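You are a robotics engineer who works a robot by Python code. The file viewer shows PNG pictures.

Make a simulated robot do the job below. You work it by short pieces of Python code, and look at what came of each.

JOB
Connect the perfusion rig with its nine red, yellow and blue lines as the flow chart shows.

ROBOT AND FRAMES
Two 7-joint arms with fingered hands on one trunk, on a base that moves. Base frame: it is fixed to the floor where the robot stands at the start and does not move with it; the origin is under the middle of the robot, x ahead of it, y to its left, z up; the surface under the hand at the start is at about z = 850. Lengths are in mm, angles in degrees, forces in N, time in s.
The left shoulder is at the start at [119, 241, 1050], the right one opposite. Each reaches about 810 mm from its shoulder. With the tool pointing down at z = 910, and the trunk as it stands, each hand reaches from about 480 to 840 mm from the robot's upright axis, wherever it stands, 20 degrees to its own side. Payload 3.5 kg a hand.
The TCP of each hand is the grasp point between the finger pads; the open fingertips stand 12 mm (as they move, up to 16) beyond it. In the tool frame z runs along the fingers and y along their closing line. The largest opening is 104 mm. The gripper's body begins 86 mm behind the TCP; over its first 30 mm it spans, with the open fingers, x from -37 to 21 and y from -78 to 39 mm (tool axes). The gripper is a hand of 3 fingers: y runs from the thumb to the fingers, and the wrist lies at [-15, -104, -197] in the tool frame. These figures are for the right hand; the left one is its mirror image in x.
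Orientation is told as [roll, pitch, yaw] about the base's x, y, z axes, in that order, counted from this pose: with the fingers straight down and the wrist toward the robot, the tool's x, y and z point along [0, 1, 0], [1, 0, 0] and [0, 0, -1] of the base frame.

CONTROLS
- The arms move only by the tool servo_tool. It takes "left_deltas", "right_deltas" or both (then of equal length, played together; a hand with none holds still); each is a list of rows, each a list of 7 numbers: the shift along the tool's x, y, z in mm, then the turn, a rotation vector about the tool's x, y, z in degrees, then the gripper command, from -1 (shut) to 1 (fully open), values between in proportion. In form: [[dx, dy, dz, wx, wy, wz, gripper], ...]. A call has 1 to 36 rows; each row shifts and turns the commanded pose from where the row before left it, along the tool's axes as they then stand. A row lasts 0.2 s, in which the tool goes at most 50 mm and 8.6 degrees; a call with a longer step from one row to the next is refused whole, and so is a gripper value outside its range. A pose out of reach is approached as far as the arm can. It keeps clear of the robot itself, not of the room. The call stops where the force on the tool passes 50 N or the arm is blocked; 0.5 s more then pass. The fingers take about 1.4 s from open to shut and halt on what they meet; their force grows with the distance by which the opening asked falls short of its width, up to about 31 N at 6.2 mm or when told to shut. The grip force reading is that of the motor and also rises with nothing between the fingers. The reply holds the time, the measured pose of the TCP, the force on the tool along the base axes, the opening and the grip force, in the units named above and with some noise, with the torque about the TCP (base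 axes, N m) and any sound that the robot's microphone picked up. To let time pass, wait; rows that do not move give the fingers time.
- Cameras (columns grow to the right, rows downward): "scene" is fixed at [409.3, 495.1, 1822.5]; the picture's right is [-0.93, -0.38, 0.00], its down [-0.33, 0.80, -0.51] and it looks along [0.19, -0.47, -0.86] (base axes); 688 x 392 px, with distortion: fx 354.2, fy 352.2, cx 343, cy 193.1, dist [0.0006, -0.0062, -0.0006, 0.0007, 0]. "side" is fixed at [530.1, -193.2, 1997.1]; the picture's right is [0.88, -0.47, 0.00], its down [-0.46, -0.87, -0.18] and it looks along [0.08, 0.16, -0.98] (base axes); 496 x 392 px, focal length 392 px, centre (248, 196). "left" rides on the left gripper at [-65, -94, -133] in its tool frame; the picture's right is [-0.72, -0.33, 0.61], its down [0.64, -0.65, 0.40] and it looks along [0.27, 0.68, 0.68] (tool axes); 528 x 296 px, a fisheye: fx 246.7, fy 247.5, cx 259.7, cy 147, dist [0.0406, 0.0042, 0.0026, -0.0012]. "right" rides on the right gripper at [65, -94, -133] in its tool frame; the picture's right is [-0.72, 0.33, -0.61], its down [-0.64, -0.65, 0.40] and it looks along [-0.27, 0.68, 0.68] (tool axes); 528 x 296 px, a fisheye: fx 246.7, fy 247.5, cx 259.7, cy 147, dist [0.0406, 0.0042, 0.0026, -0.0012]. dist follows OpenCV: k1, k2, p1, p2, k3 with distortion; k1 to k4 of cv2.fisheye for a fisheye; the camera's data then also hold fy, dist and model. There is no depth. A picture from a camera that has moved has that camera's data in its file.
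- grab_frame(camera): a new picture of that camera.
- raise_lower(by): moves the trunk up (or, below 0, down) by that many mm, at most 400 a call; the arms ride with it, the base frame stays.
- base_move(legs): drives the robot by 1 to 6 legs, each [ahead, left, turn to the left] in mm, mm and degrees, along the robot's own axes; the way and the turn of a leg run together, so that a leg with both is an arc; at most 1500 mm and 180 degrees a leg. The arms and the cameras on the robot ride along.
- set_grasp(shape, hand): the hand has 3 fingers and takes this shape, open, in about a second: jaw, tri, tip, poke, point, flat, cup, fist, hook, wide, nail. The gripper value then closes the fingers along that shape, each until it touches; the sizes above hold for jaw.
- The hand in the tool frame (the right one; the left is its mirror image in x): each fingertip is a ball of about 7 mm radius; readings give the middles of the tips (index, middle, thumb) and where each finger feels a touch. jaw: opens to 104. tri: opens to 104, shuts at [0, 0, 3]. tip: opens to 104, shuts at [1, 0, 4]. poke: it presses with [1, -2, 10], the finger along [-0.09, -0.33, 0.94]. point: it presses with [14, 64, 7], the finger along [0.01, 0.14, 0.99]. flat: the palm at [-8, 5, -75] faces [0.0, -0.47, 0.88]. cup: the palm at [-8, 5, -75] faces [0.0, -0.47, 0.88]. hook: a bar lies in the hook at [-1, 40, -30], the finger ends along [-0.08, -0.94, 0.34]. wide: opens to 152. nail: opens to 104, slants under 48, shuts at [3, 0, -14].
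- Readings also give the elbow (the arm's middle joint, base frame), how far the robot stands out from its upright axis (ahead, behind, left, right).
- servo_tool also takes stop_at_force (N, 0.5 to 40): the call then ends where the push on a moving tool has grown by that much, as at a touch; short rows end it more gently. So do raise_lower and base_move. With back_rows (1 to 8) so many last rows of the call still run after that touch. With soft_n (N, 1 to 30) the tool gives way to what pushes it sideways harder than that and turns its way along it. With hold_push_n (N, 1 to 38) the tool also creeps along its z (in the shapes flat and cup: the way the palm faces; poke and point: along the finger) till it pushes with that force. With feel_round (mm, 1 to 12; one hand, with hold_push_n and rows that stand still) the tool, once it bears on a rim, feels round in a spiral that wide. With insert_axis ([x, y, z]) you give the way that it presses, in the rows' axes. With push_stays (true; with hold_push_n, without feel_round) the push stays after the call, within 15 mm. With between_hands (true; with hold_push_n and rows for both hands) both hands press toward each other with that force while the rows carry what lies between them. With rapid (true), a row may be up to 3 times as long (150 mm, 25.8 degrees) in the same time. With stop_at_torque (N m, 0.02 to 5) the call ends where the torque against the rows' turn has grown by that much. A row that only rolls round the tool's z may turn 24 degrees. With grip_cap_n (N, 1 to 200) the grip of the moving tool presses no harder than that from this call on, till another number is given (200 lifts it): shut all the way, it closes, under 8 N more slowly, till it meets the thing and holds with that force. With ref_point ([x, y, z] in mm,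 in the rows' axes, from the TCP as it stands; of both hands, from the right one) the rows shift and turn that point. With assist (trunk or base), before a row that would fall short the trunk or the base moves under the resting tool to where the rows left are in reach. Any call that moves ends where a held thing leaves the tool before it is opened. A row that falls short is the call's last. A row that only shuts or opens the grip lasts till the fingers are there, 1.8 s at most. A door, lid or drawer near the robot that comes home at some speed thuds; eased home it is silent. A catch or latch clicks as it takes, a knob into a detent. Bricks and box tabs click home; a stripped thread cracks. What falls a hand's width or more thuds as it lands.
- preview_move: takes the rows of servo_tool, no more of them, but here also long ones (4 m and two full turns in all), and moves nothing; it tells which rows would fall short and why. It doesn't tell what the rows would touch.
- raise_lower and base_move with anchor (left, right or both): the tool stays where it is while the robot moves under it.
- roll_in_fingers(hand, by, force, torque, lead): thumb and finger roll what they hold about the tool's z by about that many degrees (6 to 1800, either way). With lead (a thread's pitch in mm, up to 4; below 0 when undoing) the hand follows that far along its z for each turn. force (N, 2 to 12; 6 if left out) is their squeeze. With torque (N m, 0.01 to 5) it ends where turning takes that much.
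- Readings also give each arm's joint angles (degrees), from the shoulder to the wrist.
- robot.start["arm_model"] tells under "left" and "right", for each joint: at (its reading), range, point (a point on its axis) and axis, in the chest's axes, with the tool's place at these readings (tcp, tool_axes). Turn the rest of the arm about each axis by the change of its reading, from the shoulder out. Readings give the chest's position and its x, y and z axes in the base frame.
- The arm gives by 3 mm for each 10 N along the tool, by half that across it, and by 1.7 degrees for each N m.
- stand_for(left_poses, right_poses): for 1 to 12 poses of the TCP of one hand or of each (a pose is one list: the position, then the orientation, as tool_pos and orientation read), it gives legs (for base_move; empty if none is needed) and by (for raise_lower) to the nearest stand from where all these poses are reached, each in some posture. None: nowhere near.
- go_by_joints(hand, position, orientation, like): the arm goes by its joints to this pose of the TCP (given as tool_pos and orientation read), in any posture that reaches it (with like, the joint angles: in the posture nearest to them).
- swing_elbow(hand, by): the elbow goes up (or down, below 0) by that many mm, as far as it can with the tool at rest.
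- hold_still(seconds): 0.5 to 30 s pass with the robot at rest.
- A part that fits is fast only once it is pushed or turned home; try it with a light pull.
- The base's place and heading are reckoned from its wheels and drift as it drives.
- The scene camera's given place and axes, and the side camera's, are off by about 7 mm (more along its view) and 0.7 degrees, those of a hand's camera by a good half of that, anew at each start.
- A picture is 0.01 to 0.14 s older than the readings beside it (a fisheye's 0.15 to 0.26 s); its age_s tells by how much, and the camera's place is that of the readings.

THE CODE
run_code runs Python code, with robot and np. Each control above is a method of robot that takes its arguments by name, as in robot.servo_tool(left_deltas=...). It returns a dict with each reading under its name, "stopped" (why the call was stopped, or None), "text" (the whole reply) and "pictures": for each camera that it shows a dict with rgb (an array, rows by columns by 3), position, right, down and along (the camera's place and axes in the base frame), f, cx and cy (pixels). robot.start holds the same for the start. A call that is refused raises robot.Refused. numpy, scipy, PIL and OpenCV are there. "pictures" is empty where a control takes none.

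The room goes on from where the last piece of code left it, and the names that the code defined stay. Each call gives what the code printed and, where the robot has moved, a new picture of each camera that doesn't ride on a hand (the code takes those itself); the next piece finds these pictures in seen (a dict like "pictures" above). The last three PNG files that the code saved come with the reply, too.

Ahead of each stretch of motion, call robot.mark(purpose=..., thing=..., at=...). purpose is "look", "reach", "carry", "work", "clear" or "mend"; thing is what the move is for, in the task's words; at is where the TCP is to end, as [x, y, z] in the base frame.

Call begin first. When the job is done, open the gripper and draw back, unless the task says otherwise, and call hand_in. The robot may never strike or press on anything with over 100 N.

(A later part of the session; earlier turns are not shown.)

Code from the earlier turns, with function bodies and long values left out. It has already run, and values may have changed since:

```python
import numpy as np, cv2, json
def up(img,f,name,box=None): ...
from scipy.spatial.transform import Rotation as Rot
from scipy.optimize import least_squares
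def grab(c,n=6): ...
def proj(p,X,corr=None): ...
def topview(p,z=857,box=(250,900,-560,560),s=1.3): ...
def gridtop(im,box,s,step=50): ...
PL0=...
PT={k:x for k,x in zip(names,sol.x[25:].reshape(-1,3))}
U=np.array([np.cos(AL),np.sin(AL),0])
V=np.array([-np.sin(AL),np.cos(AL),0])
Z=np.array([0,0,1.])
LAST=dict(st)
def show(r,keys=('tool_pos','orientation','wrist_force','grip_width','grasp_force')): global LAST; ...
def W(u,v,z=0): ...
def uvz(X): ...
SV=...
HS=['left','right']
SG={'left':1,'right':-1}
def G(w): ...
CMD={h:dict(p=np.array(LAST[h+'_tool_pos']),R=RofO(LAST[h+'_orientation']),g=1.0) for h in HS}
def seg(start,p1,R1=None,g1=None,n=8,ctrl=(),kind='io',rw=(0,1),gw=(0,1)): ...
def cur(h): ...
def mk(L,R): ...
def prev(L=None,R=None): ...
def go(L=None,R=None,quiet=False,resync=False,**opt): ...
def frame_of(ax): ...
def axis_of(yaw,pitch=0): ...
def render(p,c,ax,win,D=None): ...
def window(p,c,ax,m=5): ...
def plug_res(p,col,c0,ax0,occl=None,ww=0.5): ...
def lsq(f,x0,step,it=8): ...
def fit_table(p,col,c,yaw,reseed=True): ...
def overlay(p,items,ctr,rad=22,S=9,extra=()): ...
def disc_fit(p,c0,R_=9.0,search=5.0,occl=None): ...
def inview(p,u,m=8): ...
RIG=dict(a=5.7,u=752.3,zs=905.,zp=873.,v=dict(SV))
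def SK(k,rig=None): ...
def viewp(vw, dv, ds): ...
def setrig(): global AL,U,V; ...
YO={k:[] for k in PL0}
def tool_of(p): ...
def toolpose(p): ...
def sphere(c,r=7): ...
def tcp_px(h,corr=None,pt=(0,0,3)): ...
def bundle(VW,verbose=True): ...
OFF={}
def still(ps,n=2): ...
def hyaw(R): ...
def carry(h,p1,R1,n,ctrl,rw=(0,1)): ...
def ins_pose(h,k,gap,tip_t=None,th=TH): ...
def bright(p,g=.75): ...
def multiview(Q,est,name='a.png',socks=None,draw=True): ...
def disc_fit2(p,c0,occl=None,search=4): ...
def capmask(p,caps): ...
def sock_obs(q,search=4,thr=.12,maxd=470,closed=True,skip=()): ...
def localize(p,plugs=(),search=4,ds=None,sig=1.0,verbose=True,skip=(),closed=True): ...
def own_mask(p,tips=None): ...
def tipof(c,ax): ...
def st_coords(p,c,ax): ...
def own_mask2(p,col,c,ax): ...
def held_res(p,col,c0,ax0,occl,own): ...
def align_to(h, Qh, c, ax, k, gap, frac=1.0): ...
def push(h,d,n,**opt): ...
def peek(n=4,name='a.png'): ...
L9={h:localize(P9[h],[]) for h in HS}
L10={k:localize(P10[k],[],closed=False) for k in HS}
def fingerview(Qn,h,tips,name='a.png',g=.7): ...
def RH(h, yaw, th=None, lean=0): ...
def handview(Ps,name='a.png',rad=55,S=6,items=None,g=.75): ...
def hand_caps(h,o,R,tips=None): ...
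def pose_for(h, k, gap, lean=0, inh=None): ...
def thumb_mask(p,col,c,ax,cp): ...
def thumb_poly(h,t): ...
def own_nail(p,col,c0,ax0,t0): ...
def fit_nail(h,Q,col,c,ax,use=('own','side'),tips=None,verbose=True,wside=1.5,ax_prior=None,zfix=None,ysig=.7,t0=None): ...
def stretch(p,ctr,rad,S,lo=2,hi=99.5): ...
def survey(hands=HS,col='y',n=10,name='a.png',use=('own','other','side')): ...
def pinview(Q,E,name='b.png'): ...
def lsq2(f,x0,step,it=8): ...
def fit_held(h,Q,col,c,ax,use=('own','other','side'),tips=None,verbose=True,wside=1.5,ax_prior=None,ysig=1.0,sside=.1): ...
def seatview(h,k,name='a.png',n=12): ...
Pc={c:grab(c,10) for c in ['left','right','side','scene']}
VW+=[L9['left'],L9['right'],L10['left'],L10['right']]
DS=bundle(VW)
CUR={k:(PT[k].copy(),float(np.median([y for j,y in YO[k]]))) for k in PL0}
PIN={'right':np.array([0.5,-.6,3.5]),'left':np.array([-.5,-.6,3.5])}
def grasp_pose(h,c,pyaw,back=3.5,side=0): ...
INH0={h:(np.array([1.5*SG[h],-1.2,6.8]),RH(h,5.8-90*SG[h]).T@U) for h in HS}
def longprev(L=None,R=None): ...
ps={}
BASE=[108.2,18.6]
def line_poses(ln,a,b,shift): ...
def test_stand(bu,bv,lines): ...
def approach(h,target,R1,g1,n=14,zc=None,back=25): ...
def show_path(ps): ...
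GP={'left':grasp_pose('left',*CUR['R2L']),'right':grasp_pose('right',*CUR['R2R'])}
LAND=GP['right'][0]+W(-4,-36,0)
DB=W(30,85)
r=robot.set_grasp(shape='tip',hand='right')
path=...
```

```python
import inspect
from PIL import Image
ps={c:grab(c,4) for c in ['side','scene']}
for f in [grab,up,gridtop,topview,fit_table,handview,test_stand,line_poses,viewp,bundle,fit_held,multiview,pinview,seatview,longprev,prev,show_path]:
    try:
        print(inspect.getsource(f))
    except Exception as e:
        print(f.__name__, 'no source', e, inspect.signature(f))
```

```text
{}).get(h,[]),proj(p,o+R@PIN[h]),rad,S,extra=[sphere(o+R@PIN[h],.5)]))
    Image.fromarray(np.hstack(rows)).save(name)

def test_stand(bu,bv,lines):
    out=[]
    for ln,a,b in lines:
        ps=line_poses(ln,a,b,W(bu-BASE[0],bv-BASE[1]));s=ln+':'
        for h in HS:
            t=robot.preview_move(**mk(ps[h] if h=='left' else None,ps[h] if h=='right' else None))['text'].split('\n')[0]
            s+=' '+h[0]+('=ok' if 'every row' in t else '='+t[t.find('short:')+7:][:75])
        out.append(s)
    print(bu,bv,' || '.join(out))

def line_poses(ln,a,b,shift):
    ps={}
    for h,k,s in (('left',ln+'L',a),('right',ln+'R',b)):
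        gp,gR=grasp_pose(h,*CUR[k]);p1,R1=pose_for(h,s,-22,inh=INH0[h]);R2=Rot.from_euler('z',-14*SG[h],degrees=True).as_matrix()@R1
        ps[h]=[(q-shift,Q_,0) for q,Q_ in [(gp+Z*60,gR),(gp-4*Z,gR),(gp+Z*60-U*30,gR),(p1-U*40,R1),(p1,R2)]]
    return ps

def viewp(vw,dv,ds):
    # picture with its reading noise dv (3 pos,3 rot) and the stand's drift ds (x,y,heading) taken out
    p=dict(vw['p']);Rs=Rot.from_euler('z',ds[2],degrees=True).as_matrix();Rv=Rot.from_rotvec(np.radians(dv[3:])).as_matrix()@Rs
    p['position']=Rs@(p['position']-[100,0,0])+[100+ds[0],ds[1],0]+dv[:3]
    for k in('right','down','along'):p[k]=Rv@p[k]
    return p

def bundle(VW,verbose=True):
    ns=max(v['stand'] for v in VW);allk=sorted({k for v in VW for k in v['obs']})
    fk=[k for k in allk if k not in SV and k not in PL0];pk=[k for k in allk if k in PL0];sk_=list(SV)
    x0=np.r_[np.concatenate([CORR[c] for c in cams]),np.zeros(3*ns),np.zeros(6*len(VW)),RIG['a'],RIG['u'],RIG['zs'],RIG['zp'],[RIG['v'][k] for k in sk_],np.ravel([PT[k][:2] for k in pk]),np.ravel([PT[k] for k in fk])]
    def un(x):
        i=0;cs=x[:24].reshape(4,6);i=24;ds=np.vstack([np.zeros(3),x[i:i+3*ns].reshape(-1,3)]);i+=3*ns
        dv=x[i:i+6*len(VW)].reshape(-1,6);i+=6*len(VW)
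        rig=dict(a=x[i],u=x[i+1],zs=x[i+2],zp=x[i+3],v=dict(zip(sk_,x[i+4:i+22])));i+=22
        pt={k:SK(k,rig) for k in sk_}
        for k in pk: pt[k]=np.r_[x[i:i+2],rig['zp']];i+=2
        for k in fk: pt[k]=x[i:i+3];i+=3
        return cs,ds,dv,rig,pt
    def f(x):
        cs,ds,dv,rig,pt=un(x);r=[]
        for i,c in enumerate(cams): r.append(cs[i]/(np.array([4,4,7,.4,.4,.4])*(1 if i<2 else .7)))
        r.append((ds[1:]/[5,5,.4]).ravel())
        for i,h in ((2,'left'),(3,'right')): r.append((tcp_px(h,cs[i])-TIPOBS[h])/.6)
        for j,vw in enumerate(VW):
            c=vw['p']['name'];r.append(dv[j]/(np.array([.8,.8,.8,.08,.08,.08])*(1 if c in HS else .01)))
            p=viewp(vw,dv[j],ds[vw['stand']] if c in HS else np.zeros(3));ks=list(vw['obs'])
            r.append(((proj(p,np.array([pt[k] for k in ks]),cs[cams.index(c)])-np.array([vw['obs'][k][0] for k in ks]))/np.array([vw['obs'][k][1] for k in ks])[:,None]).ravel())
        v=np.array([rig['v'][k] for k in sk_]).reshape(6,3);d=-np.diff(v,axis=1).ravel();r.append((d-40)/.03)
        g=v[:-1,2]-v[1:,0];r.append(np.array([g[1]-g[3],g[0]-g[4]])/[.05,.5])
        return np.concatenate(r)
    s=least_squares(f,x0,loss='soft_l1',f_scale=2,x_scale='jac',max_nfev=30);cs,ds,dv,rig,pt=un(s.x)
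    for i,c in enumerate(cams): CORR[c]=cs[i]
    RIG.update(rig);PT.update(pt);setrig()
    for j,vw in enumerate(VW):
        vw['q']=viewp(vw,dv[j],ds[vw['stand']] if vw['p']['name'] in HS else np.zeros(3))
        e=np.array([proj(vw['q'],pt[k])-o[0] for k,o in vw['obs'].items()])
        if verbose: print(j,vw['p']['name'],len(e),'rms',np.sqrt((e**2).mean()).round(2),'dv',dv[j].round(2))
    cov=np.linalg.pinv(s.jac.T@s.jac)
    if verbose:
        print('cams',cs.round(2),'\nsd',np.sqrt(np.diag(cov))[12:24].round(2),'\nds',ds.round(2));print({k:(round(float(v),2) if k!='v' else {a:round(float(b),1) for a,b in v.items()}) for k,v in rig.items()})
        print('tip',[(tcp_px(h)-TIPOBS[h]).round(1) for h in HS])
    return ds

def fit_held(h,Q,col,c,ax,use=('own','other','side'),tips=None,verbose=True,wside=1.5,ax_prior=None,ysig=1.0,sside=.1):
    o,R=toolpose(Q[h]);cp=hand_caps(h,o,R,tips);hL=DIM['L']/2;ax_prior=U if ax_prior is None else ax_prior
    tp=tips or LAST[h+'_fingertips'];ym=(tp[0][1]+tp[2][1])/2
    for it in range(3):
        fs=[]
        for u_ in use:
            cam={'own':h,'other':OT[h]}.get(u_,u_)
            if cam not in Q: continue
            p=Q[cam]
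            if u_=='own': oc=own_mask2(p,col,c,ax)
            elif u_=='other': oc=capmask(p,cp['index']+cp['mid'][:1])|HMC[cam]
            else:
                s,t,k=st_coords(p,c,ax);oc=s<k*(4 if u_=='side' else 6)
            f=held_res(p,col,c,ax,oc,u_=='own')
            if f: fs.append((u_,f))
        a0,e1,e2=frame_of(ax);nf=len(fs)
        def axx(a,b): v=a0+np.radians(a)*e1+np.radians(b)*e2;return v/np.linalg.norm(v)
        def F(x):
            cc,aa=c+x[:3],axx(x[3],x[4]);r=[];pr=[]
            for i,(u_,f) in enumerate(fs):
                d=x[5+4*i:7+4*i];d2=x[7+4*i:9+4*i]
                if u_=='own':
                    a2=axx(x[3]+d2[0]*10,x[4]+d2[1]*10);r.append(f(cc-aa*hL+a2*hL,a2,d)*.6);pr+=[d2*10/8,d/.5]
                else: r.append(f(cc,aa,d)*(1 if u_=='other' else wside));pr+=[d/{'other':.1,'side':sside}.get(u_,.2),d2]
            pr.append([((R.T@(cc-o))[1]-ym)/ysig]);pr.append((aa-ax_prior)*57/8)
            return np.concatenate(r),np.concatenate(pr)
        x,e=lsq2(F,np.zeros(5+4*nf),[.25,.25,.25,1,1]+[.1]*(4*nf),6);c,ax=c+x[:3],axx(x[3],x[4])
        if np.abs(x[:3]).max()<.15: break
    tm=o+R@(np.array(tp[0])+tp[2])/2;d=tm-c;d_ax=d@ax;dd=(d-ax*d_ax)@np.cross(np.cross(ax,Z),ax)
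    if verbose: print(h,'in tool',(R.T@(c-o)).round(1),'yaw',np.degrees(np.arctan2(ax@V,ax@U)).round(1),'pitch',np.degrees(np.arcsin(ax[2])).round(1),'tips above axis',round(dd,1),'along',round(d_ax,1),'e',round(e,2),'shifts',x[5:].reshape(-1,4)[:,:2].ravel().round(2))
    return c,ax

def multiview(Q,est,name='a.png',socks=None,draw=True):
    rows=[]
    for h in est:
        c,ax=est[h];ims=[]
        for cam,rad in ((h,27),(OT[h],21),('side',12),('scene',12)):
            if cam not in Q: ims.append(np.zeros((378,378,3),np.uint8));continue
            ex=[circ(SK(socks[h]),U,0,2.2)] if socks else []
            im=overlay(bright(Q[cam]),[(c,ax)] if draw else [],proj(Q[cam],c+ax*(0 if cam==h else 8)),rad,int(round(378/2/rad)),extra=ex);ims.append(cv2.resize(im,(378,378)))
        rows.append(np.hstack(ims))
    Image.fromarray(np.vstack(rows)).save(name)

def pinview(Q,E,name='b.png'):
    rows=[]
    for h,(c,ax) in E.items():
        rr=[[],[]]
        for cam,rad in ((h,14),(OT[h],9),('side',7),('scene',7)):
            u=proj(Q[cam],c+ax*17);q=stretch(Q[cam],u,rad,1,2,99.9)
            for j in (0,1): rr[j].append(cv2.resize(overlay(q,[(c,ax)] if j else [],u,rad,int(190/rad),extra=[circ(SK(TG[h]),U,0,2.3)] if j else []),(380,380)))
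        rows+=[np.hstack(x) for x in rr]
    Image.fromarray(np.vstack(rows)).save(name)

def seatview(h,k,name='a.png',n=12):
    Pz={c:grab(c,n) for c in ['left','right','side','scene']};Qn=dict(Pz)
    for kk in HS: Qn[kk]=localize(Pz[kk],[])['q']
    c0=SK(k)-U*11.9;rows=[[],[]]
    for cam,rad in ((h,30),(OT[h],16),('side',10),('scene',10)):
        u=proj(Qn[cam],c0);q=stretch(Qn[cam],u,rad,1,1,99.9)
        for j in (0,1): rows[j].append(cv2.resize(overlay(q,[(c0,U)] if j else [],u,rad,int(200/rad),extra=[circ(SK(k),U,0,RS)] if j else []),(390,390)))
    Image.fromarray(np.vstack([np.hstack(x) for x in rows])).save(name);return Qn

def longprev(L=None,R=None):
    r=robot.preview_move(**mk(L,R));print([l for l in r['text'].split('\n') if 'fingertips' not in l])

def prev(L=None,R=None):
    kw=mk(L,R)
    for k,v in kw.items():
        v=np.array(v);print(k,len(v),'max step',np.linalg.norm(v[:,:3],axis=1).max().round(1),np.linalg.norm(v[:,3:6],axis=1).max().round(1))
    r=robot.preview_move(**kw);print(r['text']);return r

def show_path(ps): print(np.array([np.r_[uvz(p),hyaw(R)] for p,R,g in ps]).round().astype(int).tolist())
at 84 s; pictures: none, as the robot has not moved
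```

```python
Image.fromarray(cv2.resize(ps['side']['rgb'].astype(np.uint8),None,fx=2.5,fy=2.5,interpolation=cv2.INTER_CUBIC)).save('a.png')
Image.fromarray(cv2.resize(ps['scene']['rgb'].astype(np.uint8),None,fx=2,fy=2,interpolation=cv2.INTER_CUBIC)).save('b.png')
show_path(path['left']);show_path(path['right'])
print(GP,LAND,DB)
```

```text
[[718, 6, 934, -82], [708, 10, 938, -77], [696, 16, 941, -71], [683, 24, 944, -64], [668, 33, 946, -56], [654, 44, 947, -48], [639, 54, 946, -39], [626, 65, 943, -30], [614, 74, 938, -22], [604, 82, 931, -14], [596, 89, 924, -7], [590, 94, 915, -1], [586, 97, 908, 4], [583, 99, 901, 6]]
[[726, -243, 916, 94], [716, -247, 919, 89], [703, -252, 923, 82], [689, -259, 926, 75], [674, -266, 928, 67], [658, -275, 930, 59], [642, -284, 930, 50], [627, -293, 928, 42], [614, -301, 925, 33], [603, -308, 921, 26], [595, -313, 916, 18], [588, -317, 911, 12], [583, -320, 906, 7], [580, -322, 901, 5]]
{'left': (array([594.53278069, 245.62601615, 860.93213938]), array([[-0.08846789,  0.99415096, -0.06194589],
       [ 0.81436079,  0.10799936,  0.57022157],
       [ 0.57357644,  0.        , -0.81915204]])), 'right': (array([ 633.64108216, -137.19498414,  860.93213938]), array([[-0.0713938 ,  0.9961947 ,  0.04999048],
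       [ 0.81603492,  0.08715574, -0.5713938 ],
       [-0.57357644,  0.        , -0.81915204]]))} [ 633.31045901 -173.41501573  860.93213938] [21.23033917 87.60292631  0.        ]
at 84 s; pictures: a.png, b.png
```

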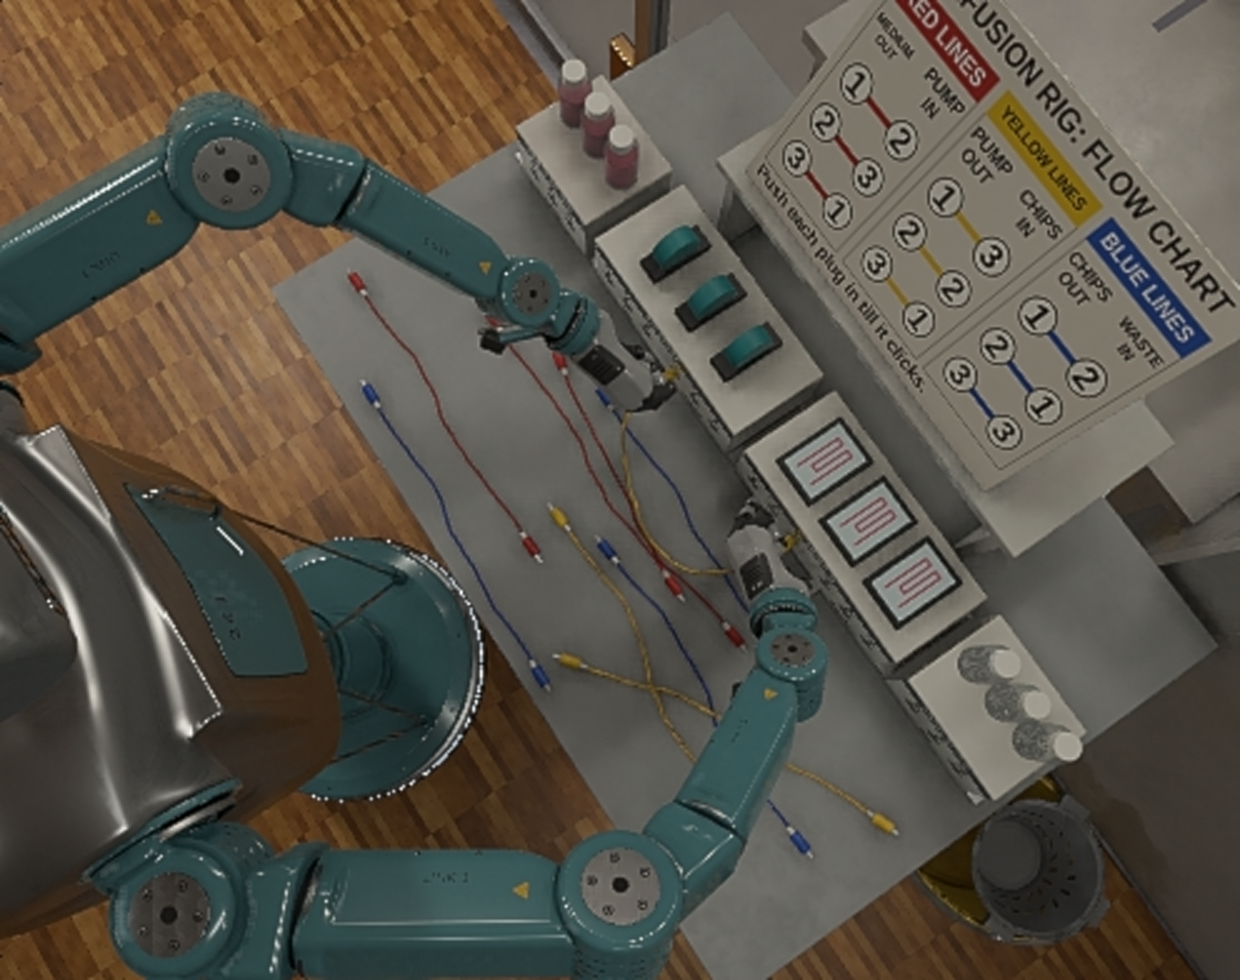

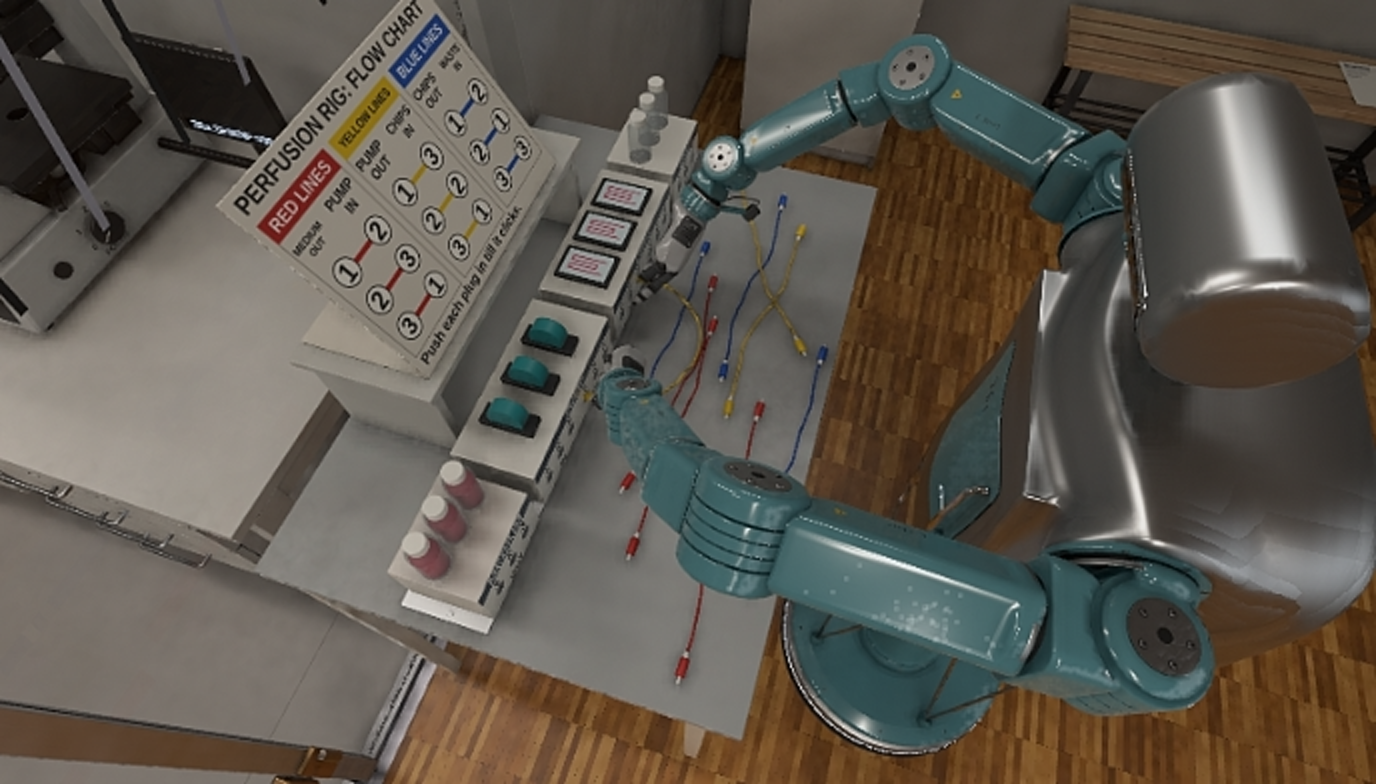

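```python
robot.mark(purpose='reach',thing='red line for MEDIUM OUT 3 to PUMP IN 1',at=list(map(float,GP['left'][0])))
r=go(path['left'],path['right'])
if not r['stopped']:
    pre={h:np.array(r[h+'_tool_pos']) for h in HS};pre_base={k:v for k,v in r.items() if 'base' in k or 'chest' in k}
    r=robot.base_move(legs=[[30,85,0]]);show(r)
    print(pre_base,{k:v for k,v in r.items() if 'base' in k or 'chest' in k})
    print({h:(np.array(r[h+'_tool_pos'])-pre[h]).round(1) for h in HS})
```

```text
t 87.2 stopped: None
  left [[568.2, 159.0, 902.0], [34.9, 0.0, 6.3], [0.3, 0.3, -0.4], 25.7, 0.0]
  right [[610.3, -260.1, 902.2], [-34.9, -0.2, 4.9], [0.2, 0.9, -0.5], 15.1, 0.1]
  extra {"left joints allow a turn about the tool's z of": [140.0, -60.0], "right joints allow a turn about the tool's z of": [110.0, -220.0]}
t 88.8 stopped: None
  left [[588.6, 243.5, 900.6], [34.9, 0.0, 6.3], [-0.5, -0.4, 1.0], 25.7, 0.1]
  right [[632.7, -173.9, 902.6], [-34.9, -0.1, 5.0], [-0.5, -0.3, -0.2], 15.1, 0.0]
{'chest position': [139.1, 33.3, 1253.4], 'chest axes': [[0.9907, 0.0994, -0.0926], [-0.0999, 0.995, 0.0], [0.0922, 0.0093, 0.9957]]} {'chest position': [160.2, 119.6, 1253.3], 'chest axes': [[0.9906, 0.1006, -0.0924], [-0.101, 0.9949, 0.0005], [0.092, 0.0088, 0.9957]]}
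{'left': array([20.4, 84.5, -1.4]), 'right': array([22.4, 86.2,  0.4])}
at 89 s; pictures: scene, side
```

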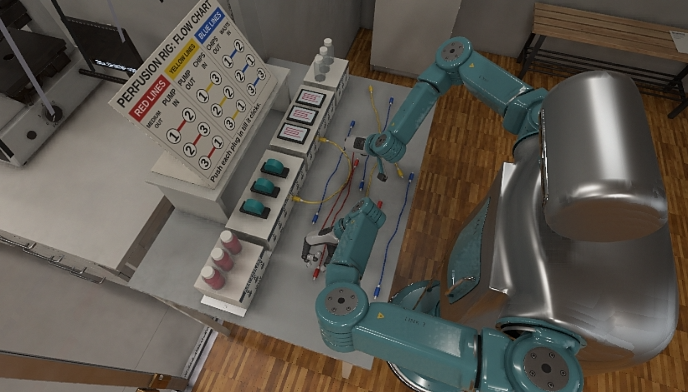

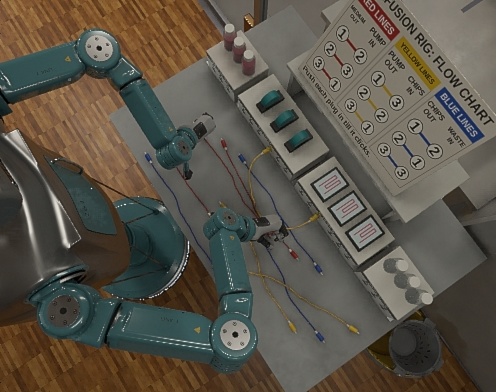

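```python
def chest(r): return np.array(r['chest position']),np.degrees(np.arctan2(r['chest axes'][0][1],r['chest axes'][0][0]))
c0,h0=chest(pre_base);c1,h1=chest(r);print(c1-c0,h1-h0)
def shift_cmd(c0,h0,c1,h1):
    Rz=Rot.from_euler('z',h1-h0,degrees=True).as_matrix()
    for h in HS:
        d=Rz@(CMD[h]['p']-c0)+c1;d[2]=CMD[h]['p'][2];CMD[h]['p']=d;CMD[h]['R']=Rz@CMD[h]['R']
shift_cmd(c0,h0,c1,h1)
BASE=[BASE[0]+uvz(c1-c0)[0],BASE[1]+uvz(c1-c0)[1]];print(BASE,[CMD[h]['p'] for h in HS])
Pn={c:grab(c,12) for c in ['left','right','side','scene']}
Image.fromarray(np.vstack([cv2.resize(bright(Pn[h])['rgb'] if isinstance(bright(Pn[h]),dict) else bright(Pn[h]),None,fx=2.5,fy=2.5,interpolation=cv2.INTER_CUBIC) for h in HS])).save('a.png')
print(len(VW),[ (v['p']['name'],v['stand'],len(v['obs'])) for v in VW])
```

```text
[21.1 86.3 -0.1] 0.06928172038955083
[np.float64(137.93827400339273), np.float64(102.31699385010867)] [array([590.60533964, 244.39826216, 901.10135686]), array([ 631.29921694, -174.51402813,  901.20804583])]
20 [('scene', 0, 42), ('side', 0, 40), ('left', 0, 38), ('right', 0, 45), ('left', 1, 25), ('right', 1, 9), ('left', 1, 25), ('right', 1, 9), ('left', 1, 9), ('right', 1, 10), ('left', 1, 4), ('right', 1, 5), ('left', 1, 5), ('right', 1, 6), ('left', 1, 6), ('right', 1, 7), ('left', 1, 4), ('right', 1, 4), ('left', 1, 5), ('right', 1, 3)]
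at 89 s; pictures: a.png
```

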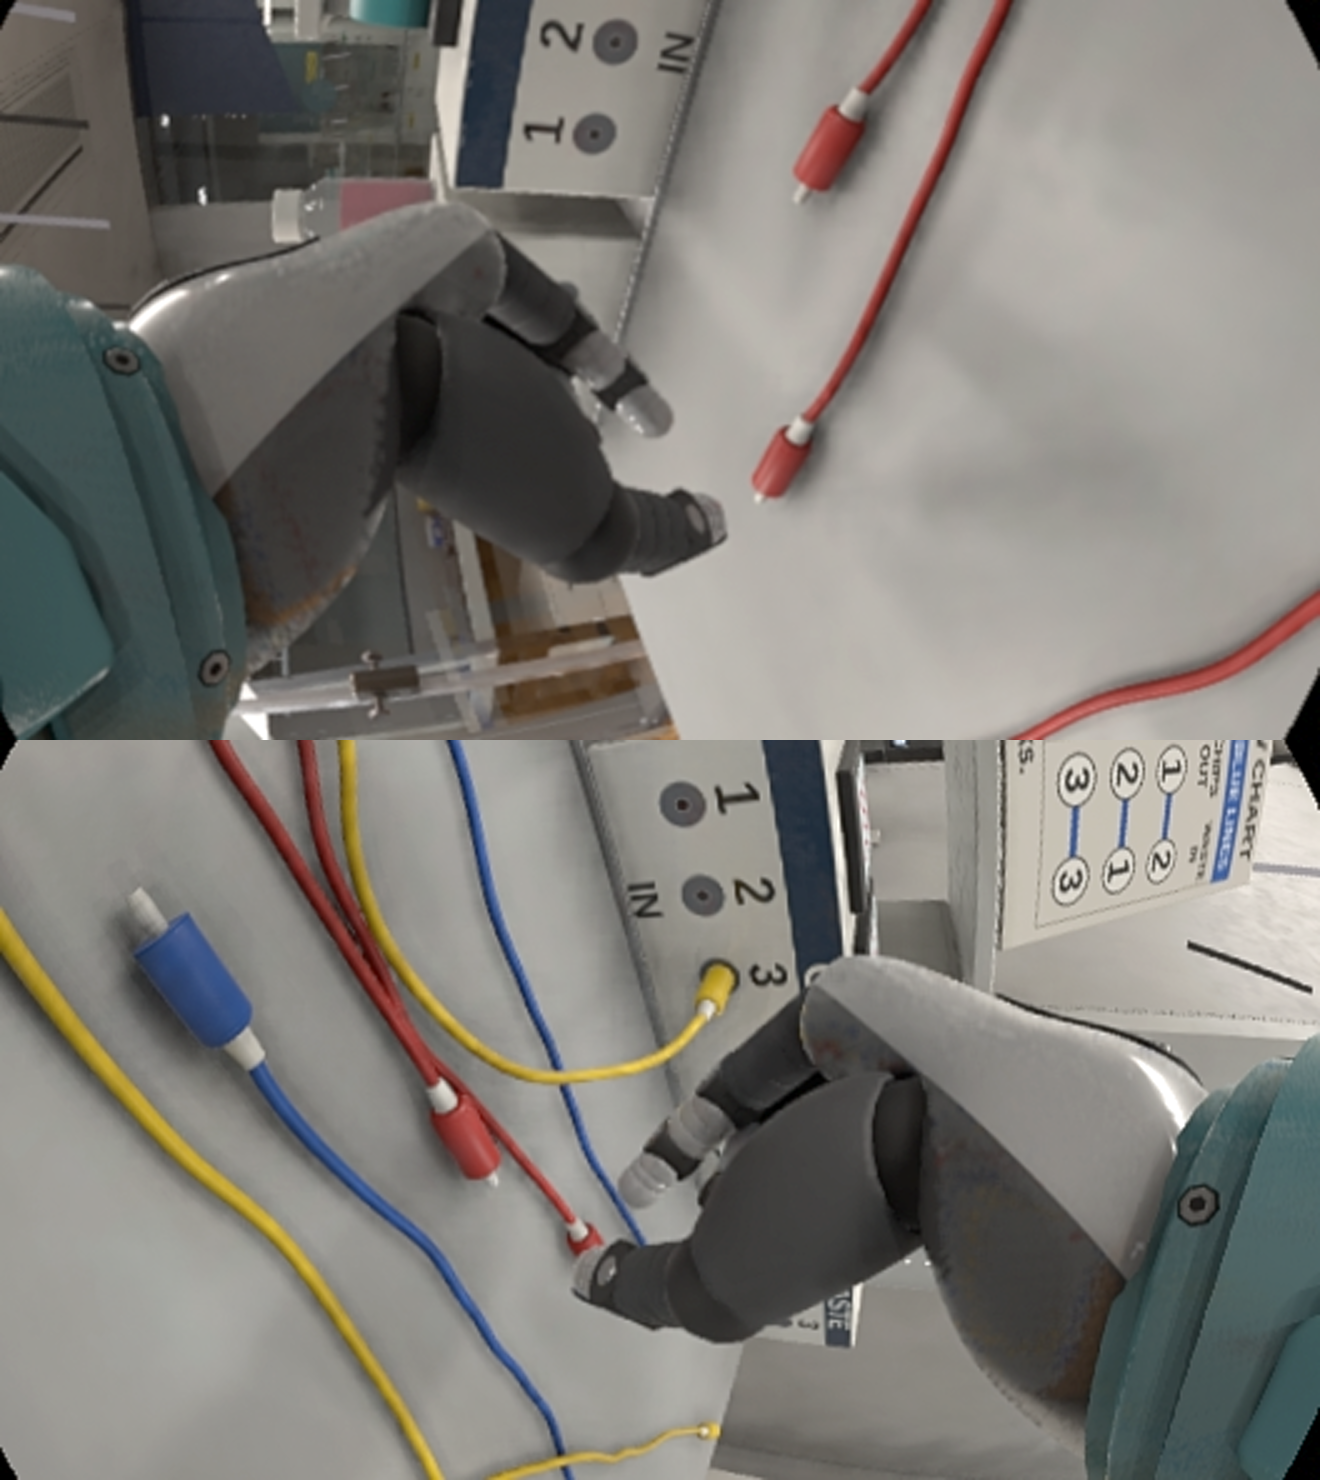

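```python
def newstand(Pn,plugs,ds0,search=8):
    # joint drift (x,y,heading) for both hand cameras from sockets and untouched plugs
    obs={}
    for h in HS:
        vw=localize(Pn[h],[],search=search,ds=ds0,sig=3.0);o=dict(vw['obs'])
        for k in plugs.get(h,()):
            f=fit_table(vw['q'],k[0].lower(),*CUR[k],reseed=False);o[k]=(proj(vw['q'],f[0]),.6);print(h,k,uvz(f[0]-CUR[k][0]).round(1),round(f[1]-CUR[k][1],1),round(f[2],2))
        obs[h]=o
    def F(x):
        r=[(x[:3]-ds0)/[4,4,.3]]
        for i,h in enumerate(HS):
            dv=x[3+6*i:9+6*i];q=viewp(dict(p=Pn[h]),dv,x[:3]);r.append(dv/[.8,.8,.8,.08,.08,.08])
            for k,(u,s) in obs[h].items(): r.append((proj(q,SK(k) if k in SV else CUR[k][0])-u)/s)
        return np.concatenate(r)
    s=least_squares(F,np.r_[ds0,np.zeros(12)],loss='soft_l1',f_scale=2);print('ds',s.x[:3].round(2),'dv',s.x[3:].round(2),'rms',np.sqrt((s.fun**2).mean()).round(2))
    return s.x[:3],{h:viewp(dict(p=Pn[h]),s.x[3+6*i:9+6*i],s.x[:3]) for i,h in enumerate(HS)}
ds,Q=newstand(Pn,{'left':['R2L','R1L'],'right':['R2R','B2L']},DS[1])
for h in HS: print(h,(toolpose(Q[h])[0]-CMD[h]['p']).round(1),uvz(toolpose(Q[h])[0]).round(1))
```

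```text
left dv [ 1.73  0.48 -0.57 -0.03 -0.    0.01] {'PI1': [0.08, -0.01, 0.12], 'PI2': [-0.08, 0.0, 0.13]}
left R2L [-0.2  0.3  0. ] -1.1 1.07
left R1L [-0.1 -0.4  0. ] -0.0 0.92
right dv [ 0.05  2.6  -0.1  -0.   -0.    0.01] {'CI1': [-0.02, -0.01, 0.16], 'CI2': [0.02, -0.0, 0.15]}
right R2R [-0.4 -1.   0. ] 2.2 2.83
right B2L [0.1 0.2 0. ] -0.9 0.99
ds [ 3.26  3.26 -0.19] dv [ 0.71 -0.8  -0.56 -0.05  0.   -0.04 -0.66  0.9  -0.24  0.01 -0.01  0.04] rms 0.65
left [ 3.9 -0.8 -0.4] [616.1 182.1 900.7]
right [2.2 3.2 0.4] [ 612.9 -234.7  901.6]
at 89 s; pictures: none, as the robot has not moved
```

```python
DS=np.vstack([DS,ds]);STAND=2
for h in HS: OFF[h]=toolpose(Q[h])[0]-CMD[h]['p']
it={}
for h,k in (('left','R2L'),('right','R2R')):
    c,yaw,e=fit_table(Q[h],'r',*CUR[k],reseed=False);print(k,uvz(c).round(1),round(yaw,1),e,uvz(CUR[k][0]).round(1),CUR[k][1]);it[h]=[(c,axis_of(yaw))]
    if h=='left': CUR[k]=(c,(yaw+CUR[k][1])/2)
handview(Q,'a.png',rad=70,S=5,items=it)
# top view from right hand camera
def topuv(q,box,s=5,z=853):
    us=np.arange(box[1],box[0],-1/s);vs=np.arange(box[3],box[2],-1/s);VV,UU=np.meshgrid(vs,us)
    X=UU.ravel()[:,None]*U+VV.ravel()[:,None]*V+Z*z;u=proj(q,X).astype(np.float32).reshape(UU.shape+(2,))
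    im=cv2.remap(bright(q)['rgb'],u[...,0],u[...,1],cv2.INTER_CUBIC)
    stp=20 if s>=3 else 50
    for x in range(int(np.ceil(box[0]/stp))*stp,int(box[1]),stp):
        v=int((box[1]-x)*s);cv2.line(im,(0,v),(12,v),(0,160,0),1);cv2.putText(im,str(x),(14,v+4),0,0.4,(0,160,0),1)
    for y in range(int(np.ceil(box[2]/stp))*stp,int(box[3]),stp):
        v=int((box[3]-y)*s);cv2.line(im,(v,0),(v,12),(0,160,0),1);cv2.putText(im,str(y),(v-12,24),0,0.4,(0,160,0),1)
    return im
def mark_uv(im,box,s,X,r=7,col=(0,200,0)):
    a=uvz(X);cv2.circle(im,(int((box[3]-a[1])*s),int((box[1]-a[0])*s)),int(r*s),col,1,cv2.LINE_AA)
box=(560,680,-290,-130);im=topuv(Q['right'],box,6)
GP={h:grasp_pose(h,*CUR[k]) for h,k in (('left','R2L'),('right','R2R'))};LAND=GP['right'][0]+W(-4,-36,0)
Rg=GP['right'][1]
for P_,w in ((LAND,18),(GP['right'][0],22)):
    for sgn in (1,-1): mark_uv(im,box,6,P_+Rg@(PIN['right']+[0,sgn*(w/2+7),0]))
Image.fromarray(im).save('b.png');print(PIN,LAST['right_fingertips'],LAST['left_fingertips'])
```

```text
R2L [615.7 189.6 856.6] 95.0 1.0708151877786107 [615.7 189.2 856.6] 96.2
R2R [ 615.5 -206.7  856.6] -82.8 2.8571278546732173 [ 615.8 -205.8  856.6] -85.0
{'right': array([ 0.5, -0.6,  3.5]), 'left': array([-0.5, -0.6,  3.5])} [[0.0, 16.0, 3.8], [-8.7, -4.2, -46.1], [0.1, -16.6, 3.0]] [[-1.3, 20.5, 4.1], [9.3, -4.1, -47.5], [0.0, -20.1, 3.3]]
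at 89 s; pictures: a.png, b.png
```

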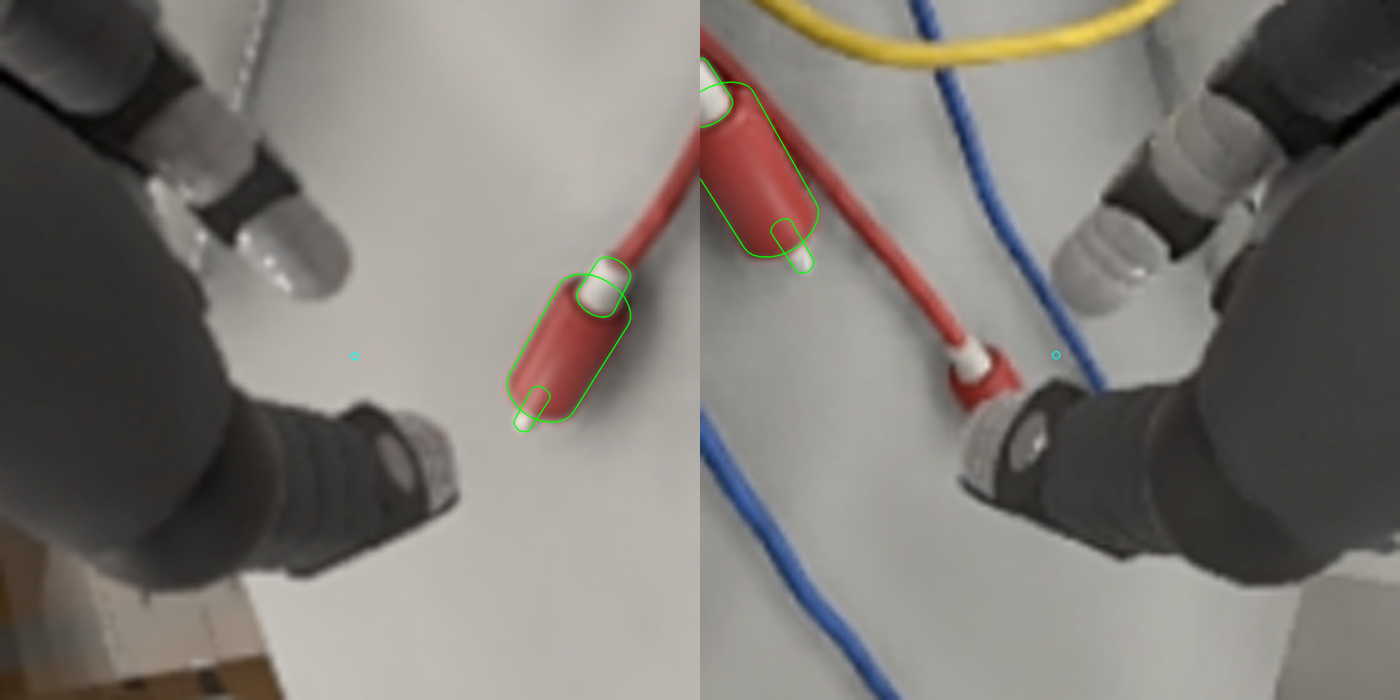

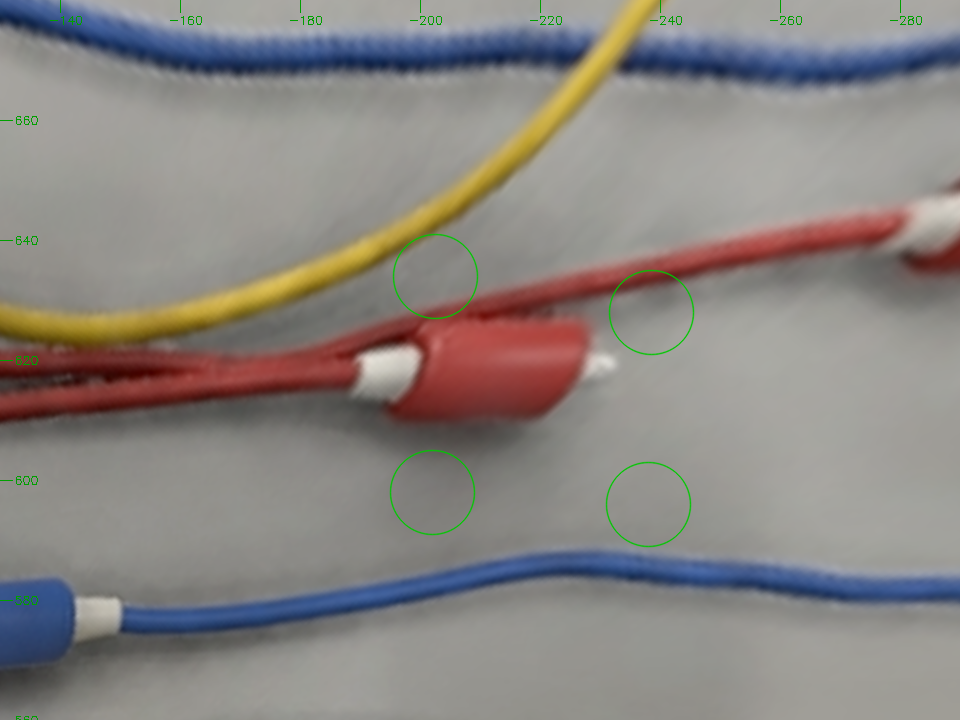

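```python
CUR['R2R']=((CUR['R2R'][0]+it['right'][0][0])/2,-84.5)
GP={h:grasp_pose(h,*CUR[k]) for h,k in (('left','R2L'),('right','R2R'))};LAND=GP['right'][0]+W(-3.5,-35,0)
robot.mark(purpose='reach',thing='red line for MEDIUM OUT 3 to PUMP IN 1',at=list(map(float,GP['right'][0])))
pr=seg(cur('right'),LAND-OFF['right']+Z*.3,GP['right'][1],None,5)
pr+=seg(pr[-1],GP['right'][0]-OFF['right']+Z*.3,None,None,5,[GP['right'][0]-OFF['right']+W(-.3,-22,.3)])
pl=seg(cur('left'),GP['left'][0]-OFF['left']+Z*.3,GP['left'][1],None,8)
r=go(still(pl,2),still(pr,2))
Pn={h:grab(h,8) for h in HS};Q={h:localize(Pn[h])['q'] for h in HS};it={}
for h,k in (('left','R2L'),('right','R2R')):
    o,R=toolpose(Q[h]);print(h,'off',(o-CMD[h]['p']).round(1),'err to grasp',uvz(o-GP[h][0]).round(1));it[h]=[(CUR[k][0],axis_of(CUR[k][1]))]
handview(Q,'a.png',rad=60,S=6,items=it)
```

```text
t 91.2 stopped: None
  left [[589.2, 245.4, 862.6], [34.9, 0.2, 5.7], [0.0, 0.4, -0.8], 25.7, 0.1]
  right [[632.0, -138.8, 862.6], [-35.0, -0.1, 5.6], [-0.4, 0.0, 0.4], 15.0, 0.0]
  extra {'left_mean force': [0.05, -0.34, -0.44], 'right_mean force': [-0.02, -0.27, 0.61], "left joints allow a turn about the tool's z of": [130.0, -60.0], "right joints allow a turn about the tool's z of": [120.0, -210.0]}
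left dv [ 0.01 -2.25 -0.63 -0.04  0.02 -0.05] {'PI1': [0.04, 0.03, 0.12], 'PI2': [-0.03, -0.05, 0.12]}
right dv [-0.09 -0.37  0.58 -0.02 -0.02 -0.02] {'CI1': [-0.03, -0.0, 0.17], 'CI2': [0.21, 0.06, 0.34]}
left off [ 4.2 -1.5  0.4] err to grasp [ 0.3 -0.7  1.2]
right off [1.4 2.8 1.1] err to grasp [-0.9 -0.2  1. ]
at 91 s; pictures: scene, side, a.png
```

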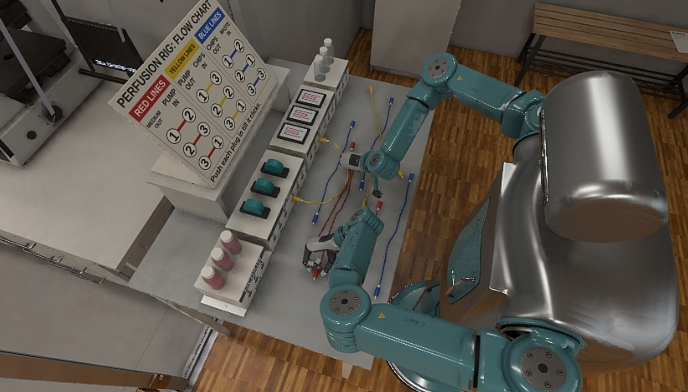

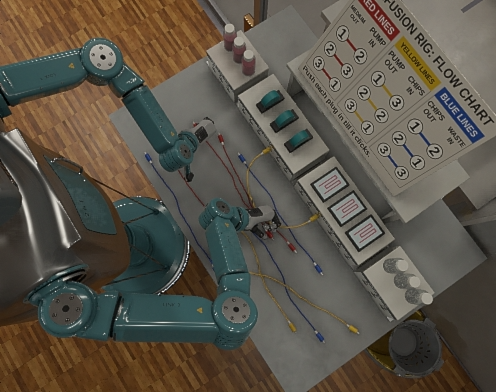

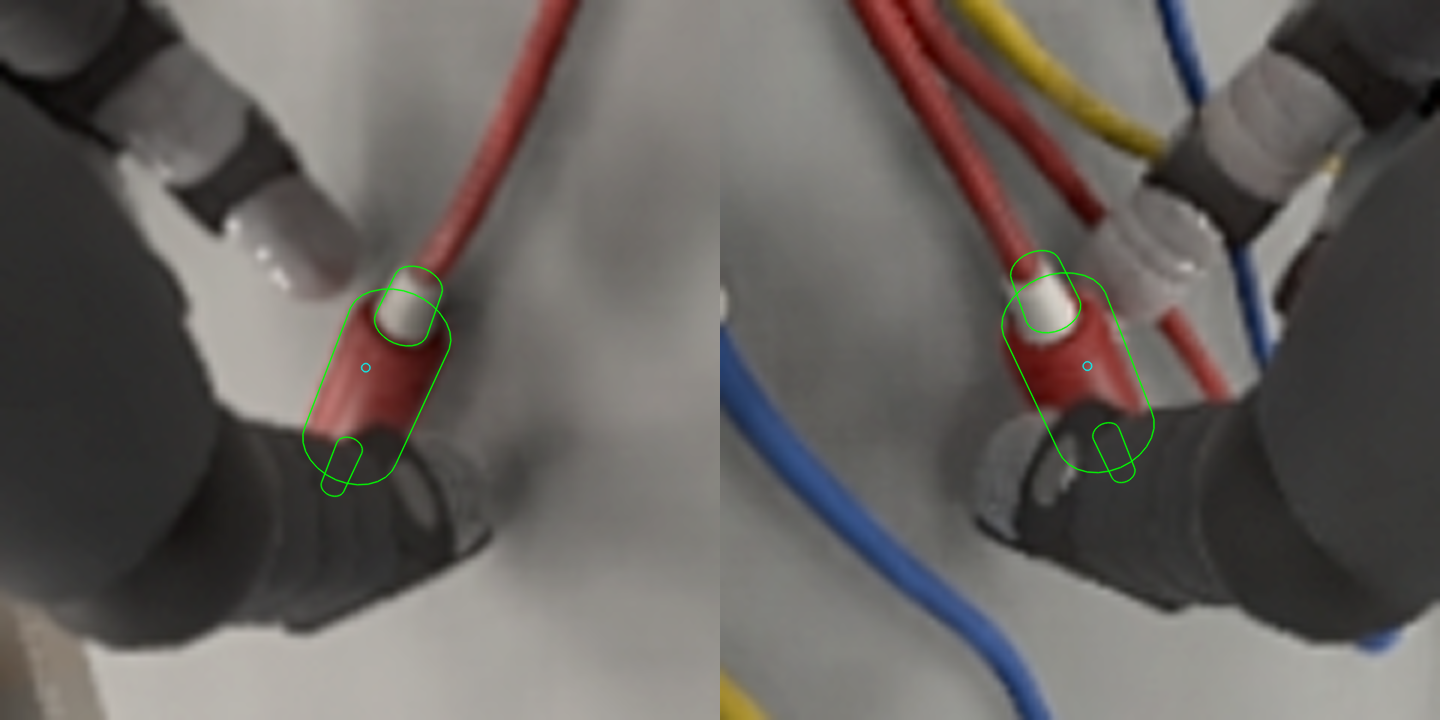

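```python
robot.mark(purpose='reach',thing='red line plugs',at=list(map(float,GP['left'][0])))
def press_shut(dz,cap=12,hands=HS,dxy=None):
    ps={}
    for h in hands:
        d=(dxy or {}).get(h,np.zeros(3))
        a=seg(cur(h),CMD[h]['p']+d-Z*dz[h],None,None,2,kind='lin');p,R,g=a[-1]
        ps[h]=a+[(p,R,g),(p,R,-1.0),(p,R,-1.0),(p,R,-1.0),(p,R,-1.0)]
    r=go(ps.get('left'),ps.get('right'),grip_cap_n=cap)
    for h in hands: print(h,r[h+'_fingertips'],r.get(h+'_touch'))
    return r
r=press_shut({'left':5.2,'right':5.0})
Pn={h:grab(h,8) for h in HS};Q={h:localize(Pn[h])['q'] for h in HS};it={}
for h,k in (('left','R2L'),('right','R2R')):
    o,R=toolpose(Q[h]);print(h,'off',(o-CMD[h]['p']).round(1),'err to grasp',uvz(o-GP[h][0]).round(1));it[h]=[(CUR[k][0],axis_of(CUR[k][1]))]
handview(Q,'a.png',rad=60,S=6,items=it)
```

```text
t 93.1 stopped: None
  left [[592.9, 246.4, 861.8], [34.9, -0.8, 5.8], [3.0, 0.0, 11.7], 0.2, 8.0]
  right [[635.5, -138.4, 864.2], [-35.2, -1.0, 5.4], [2.8, -4.1, 15.2], 0.2, 12.2]
  extra {'left_mean force': [1.71, -1.03, 10.71], 'left_touch': [[-2.3, 15.9, 12.3], None, [-1.3, -4.3, 5.8]], 'right_mean force': [0.91, -1.27, 12.02], 'right_touch': [[4.3, 11.2, 10.4], None, [1.3, -4.5, 5.5]], "left joints allow a turn about the tool's z of": [130.0, -60.0], "right joints allow a turn about the tool's z of": [120.0, -180.0]}
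left [[-0.3, 14.1, 5.8], [9.3, -4.1, -47.5], [0.5, -9.8, 3.8]] [[-2.3, 15.9, 12.3], None, [-1.3, -4.3, 5.8]]
right [[1.8, 12.1, 5.7], [-9.7, -3.2, -52.1], [0.7, -9.0, 3.2]] [[4.3, 11.2, 10.4], None, [1.3, -4.5, 5.5]]
left dv [ 0.37 -0.62  0.1  -0.03 -0.01 -0.03] {'PI1': [0.05, -0.01, 0.12], 'PI2': [-0.06, -0.0, 0.13]}
right dv [-0.07  0.48 -1.17  0.04  0.05  0.02] {'CI1': [-0.05, -0.04, 0.17], 'CI2': [0.15, 0.13, 0.34], 'W1': [-0.07, -0.03, 0.26]}
left off [ 6.8 -2.3  5.5] err to grasp [ 2.7 -1.8  1. ]
right off [5.2 3.1 6.1] err to grasp [ 2.9 -0.4  1. ]
at 93 s; pictures: scene, side, a.png
```

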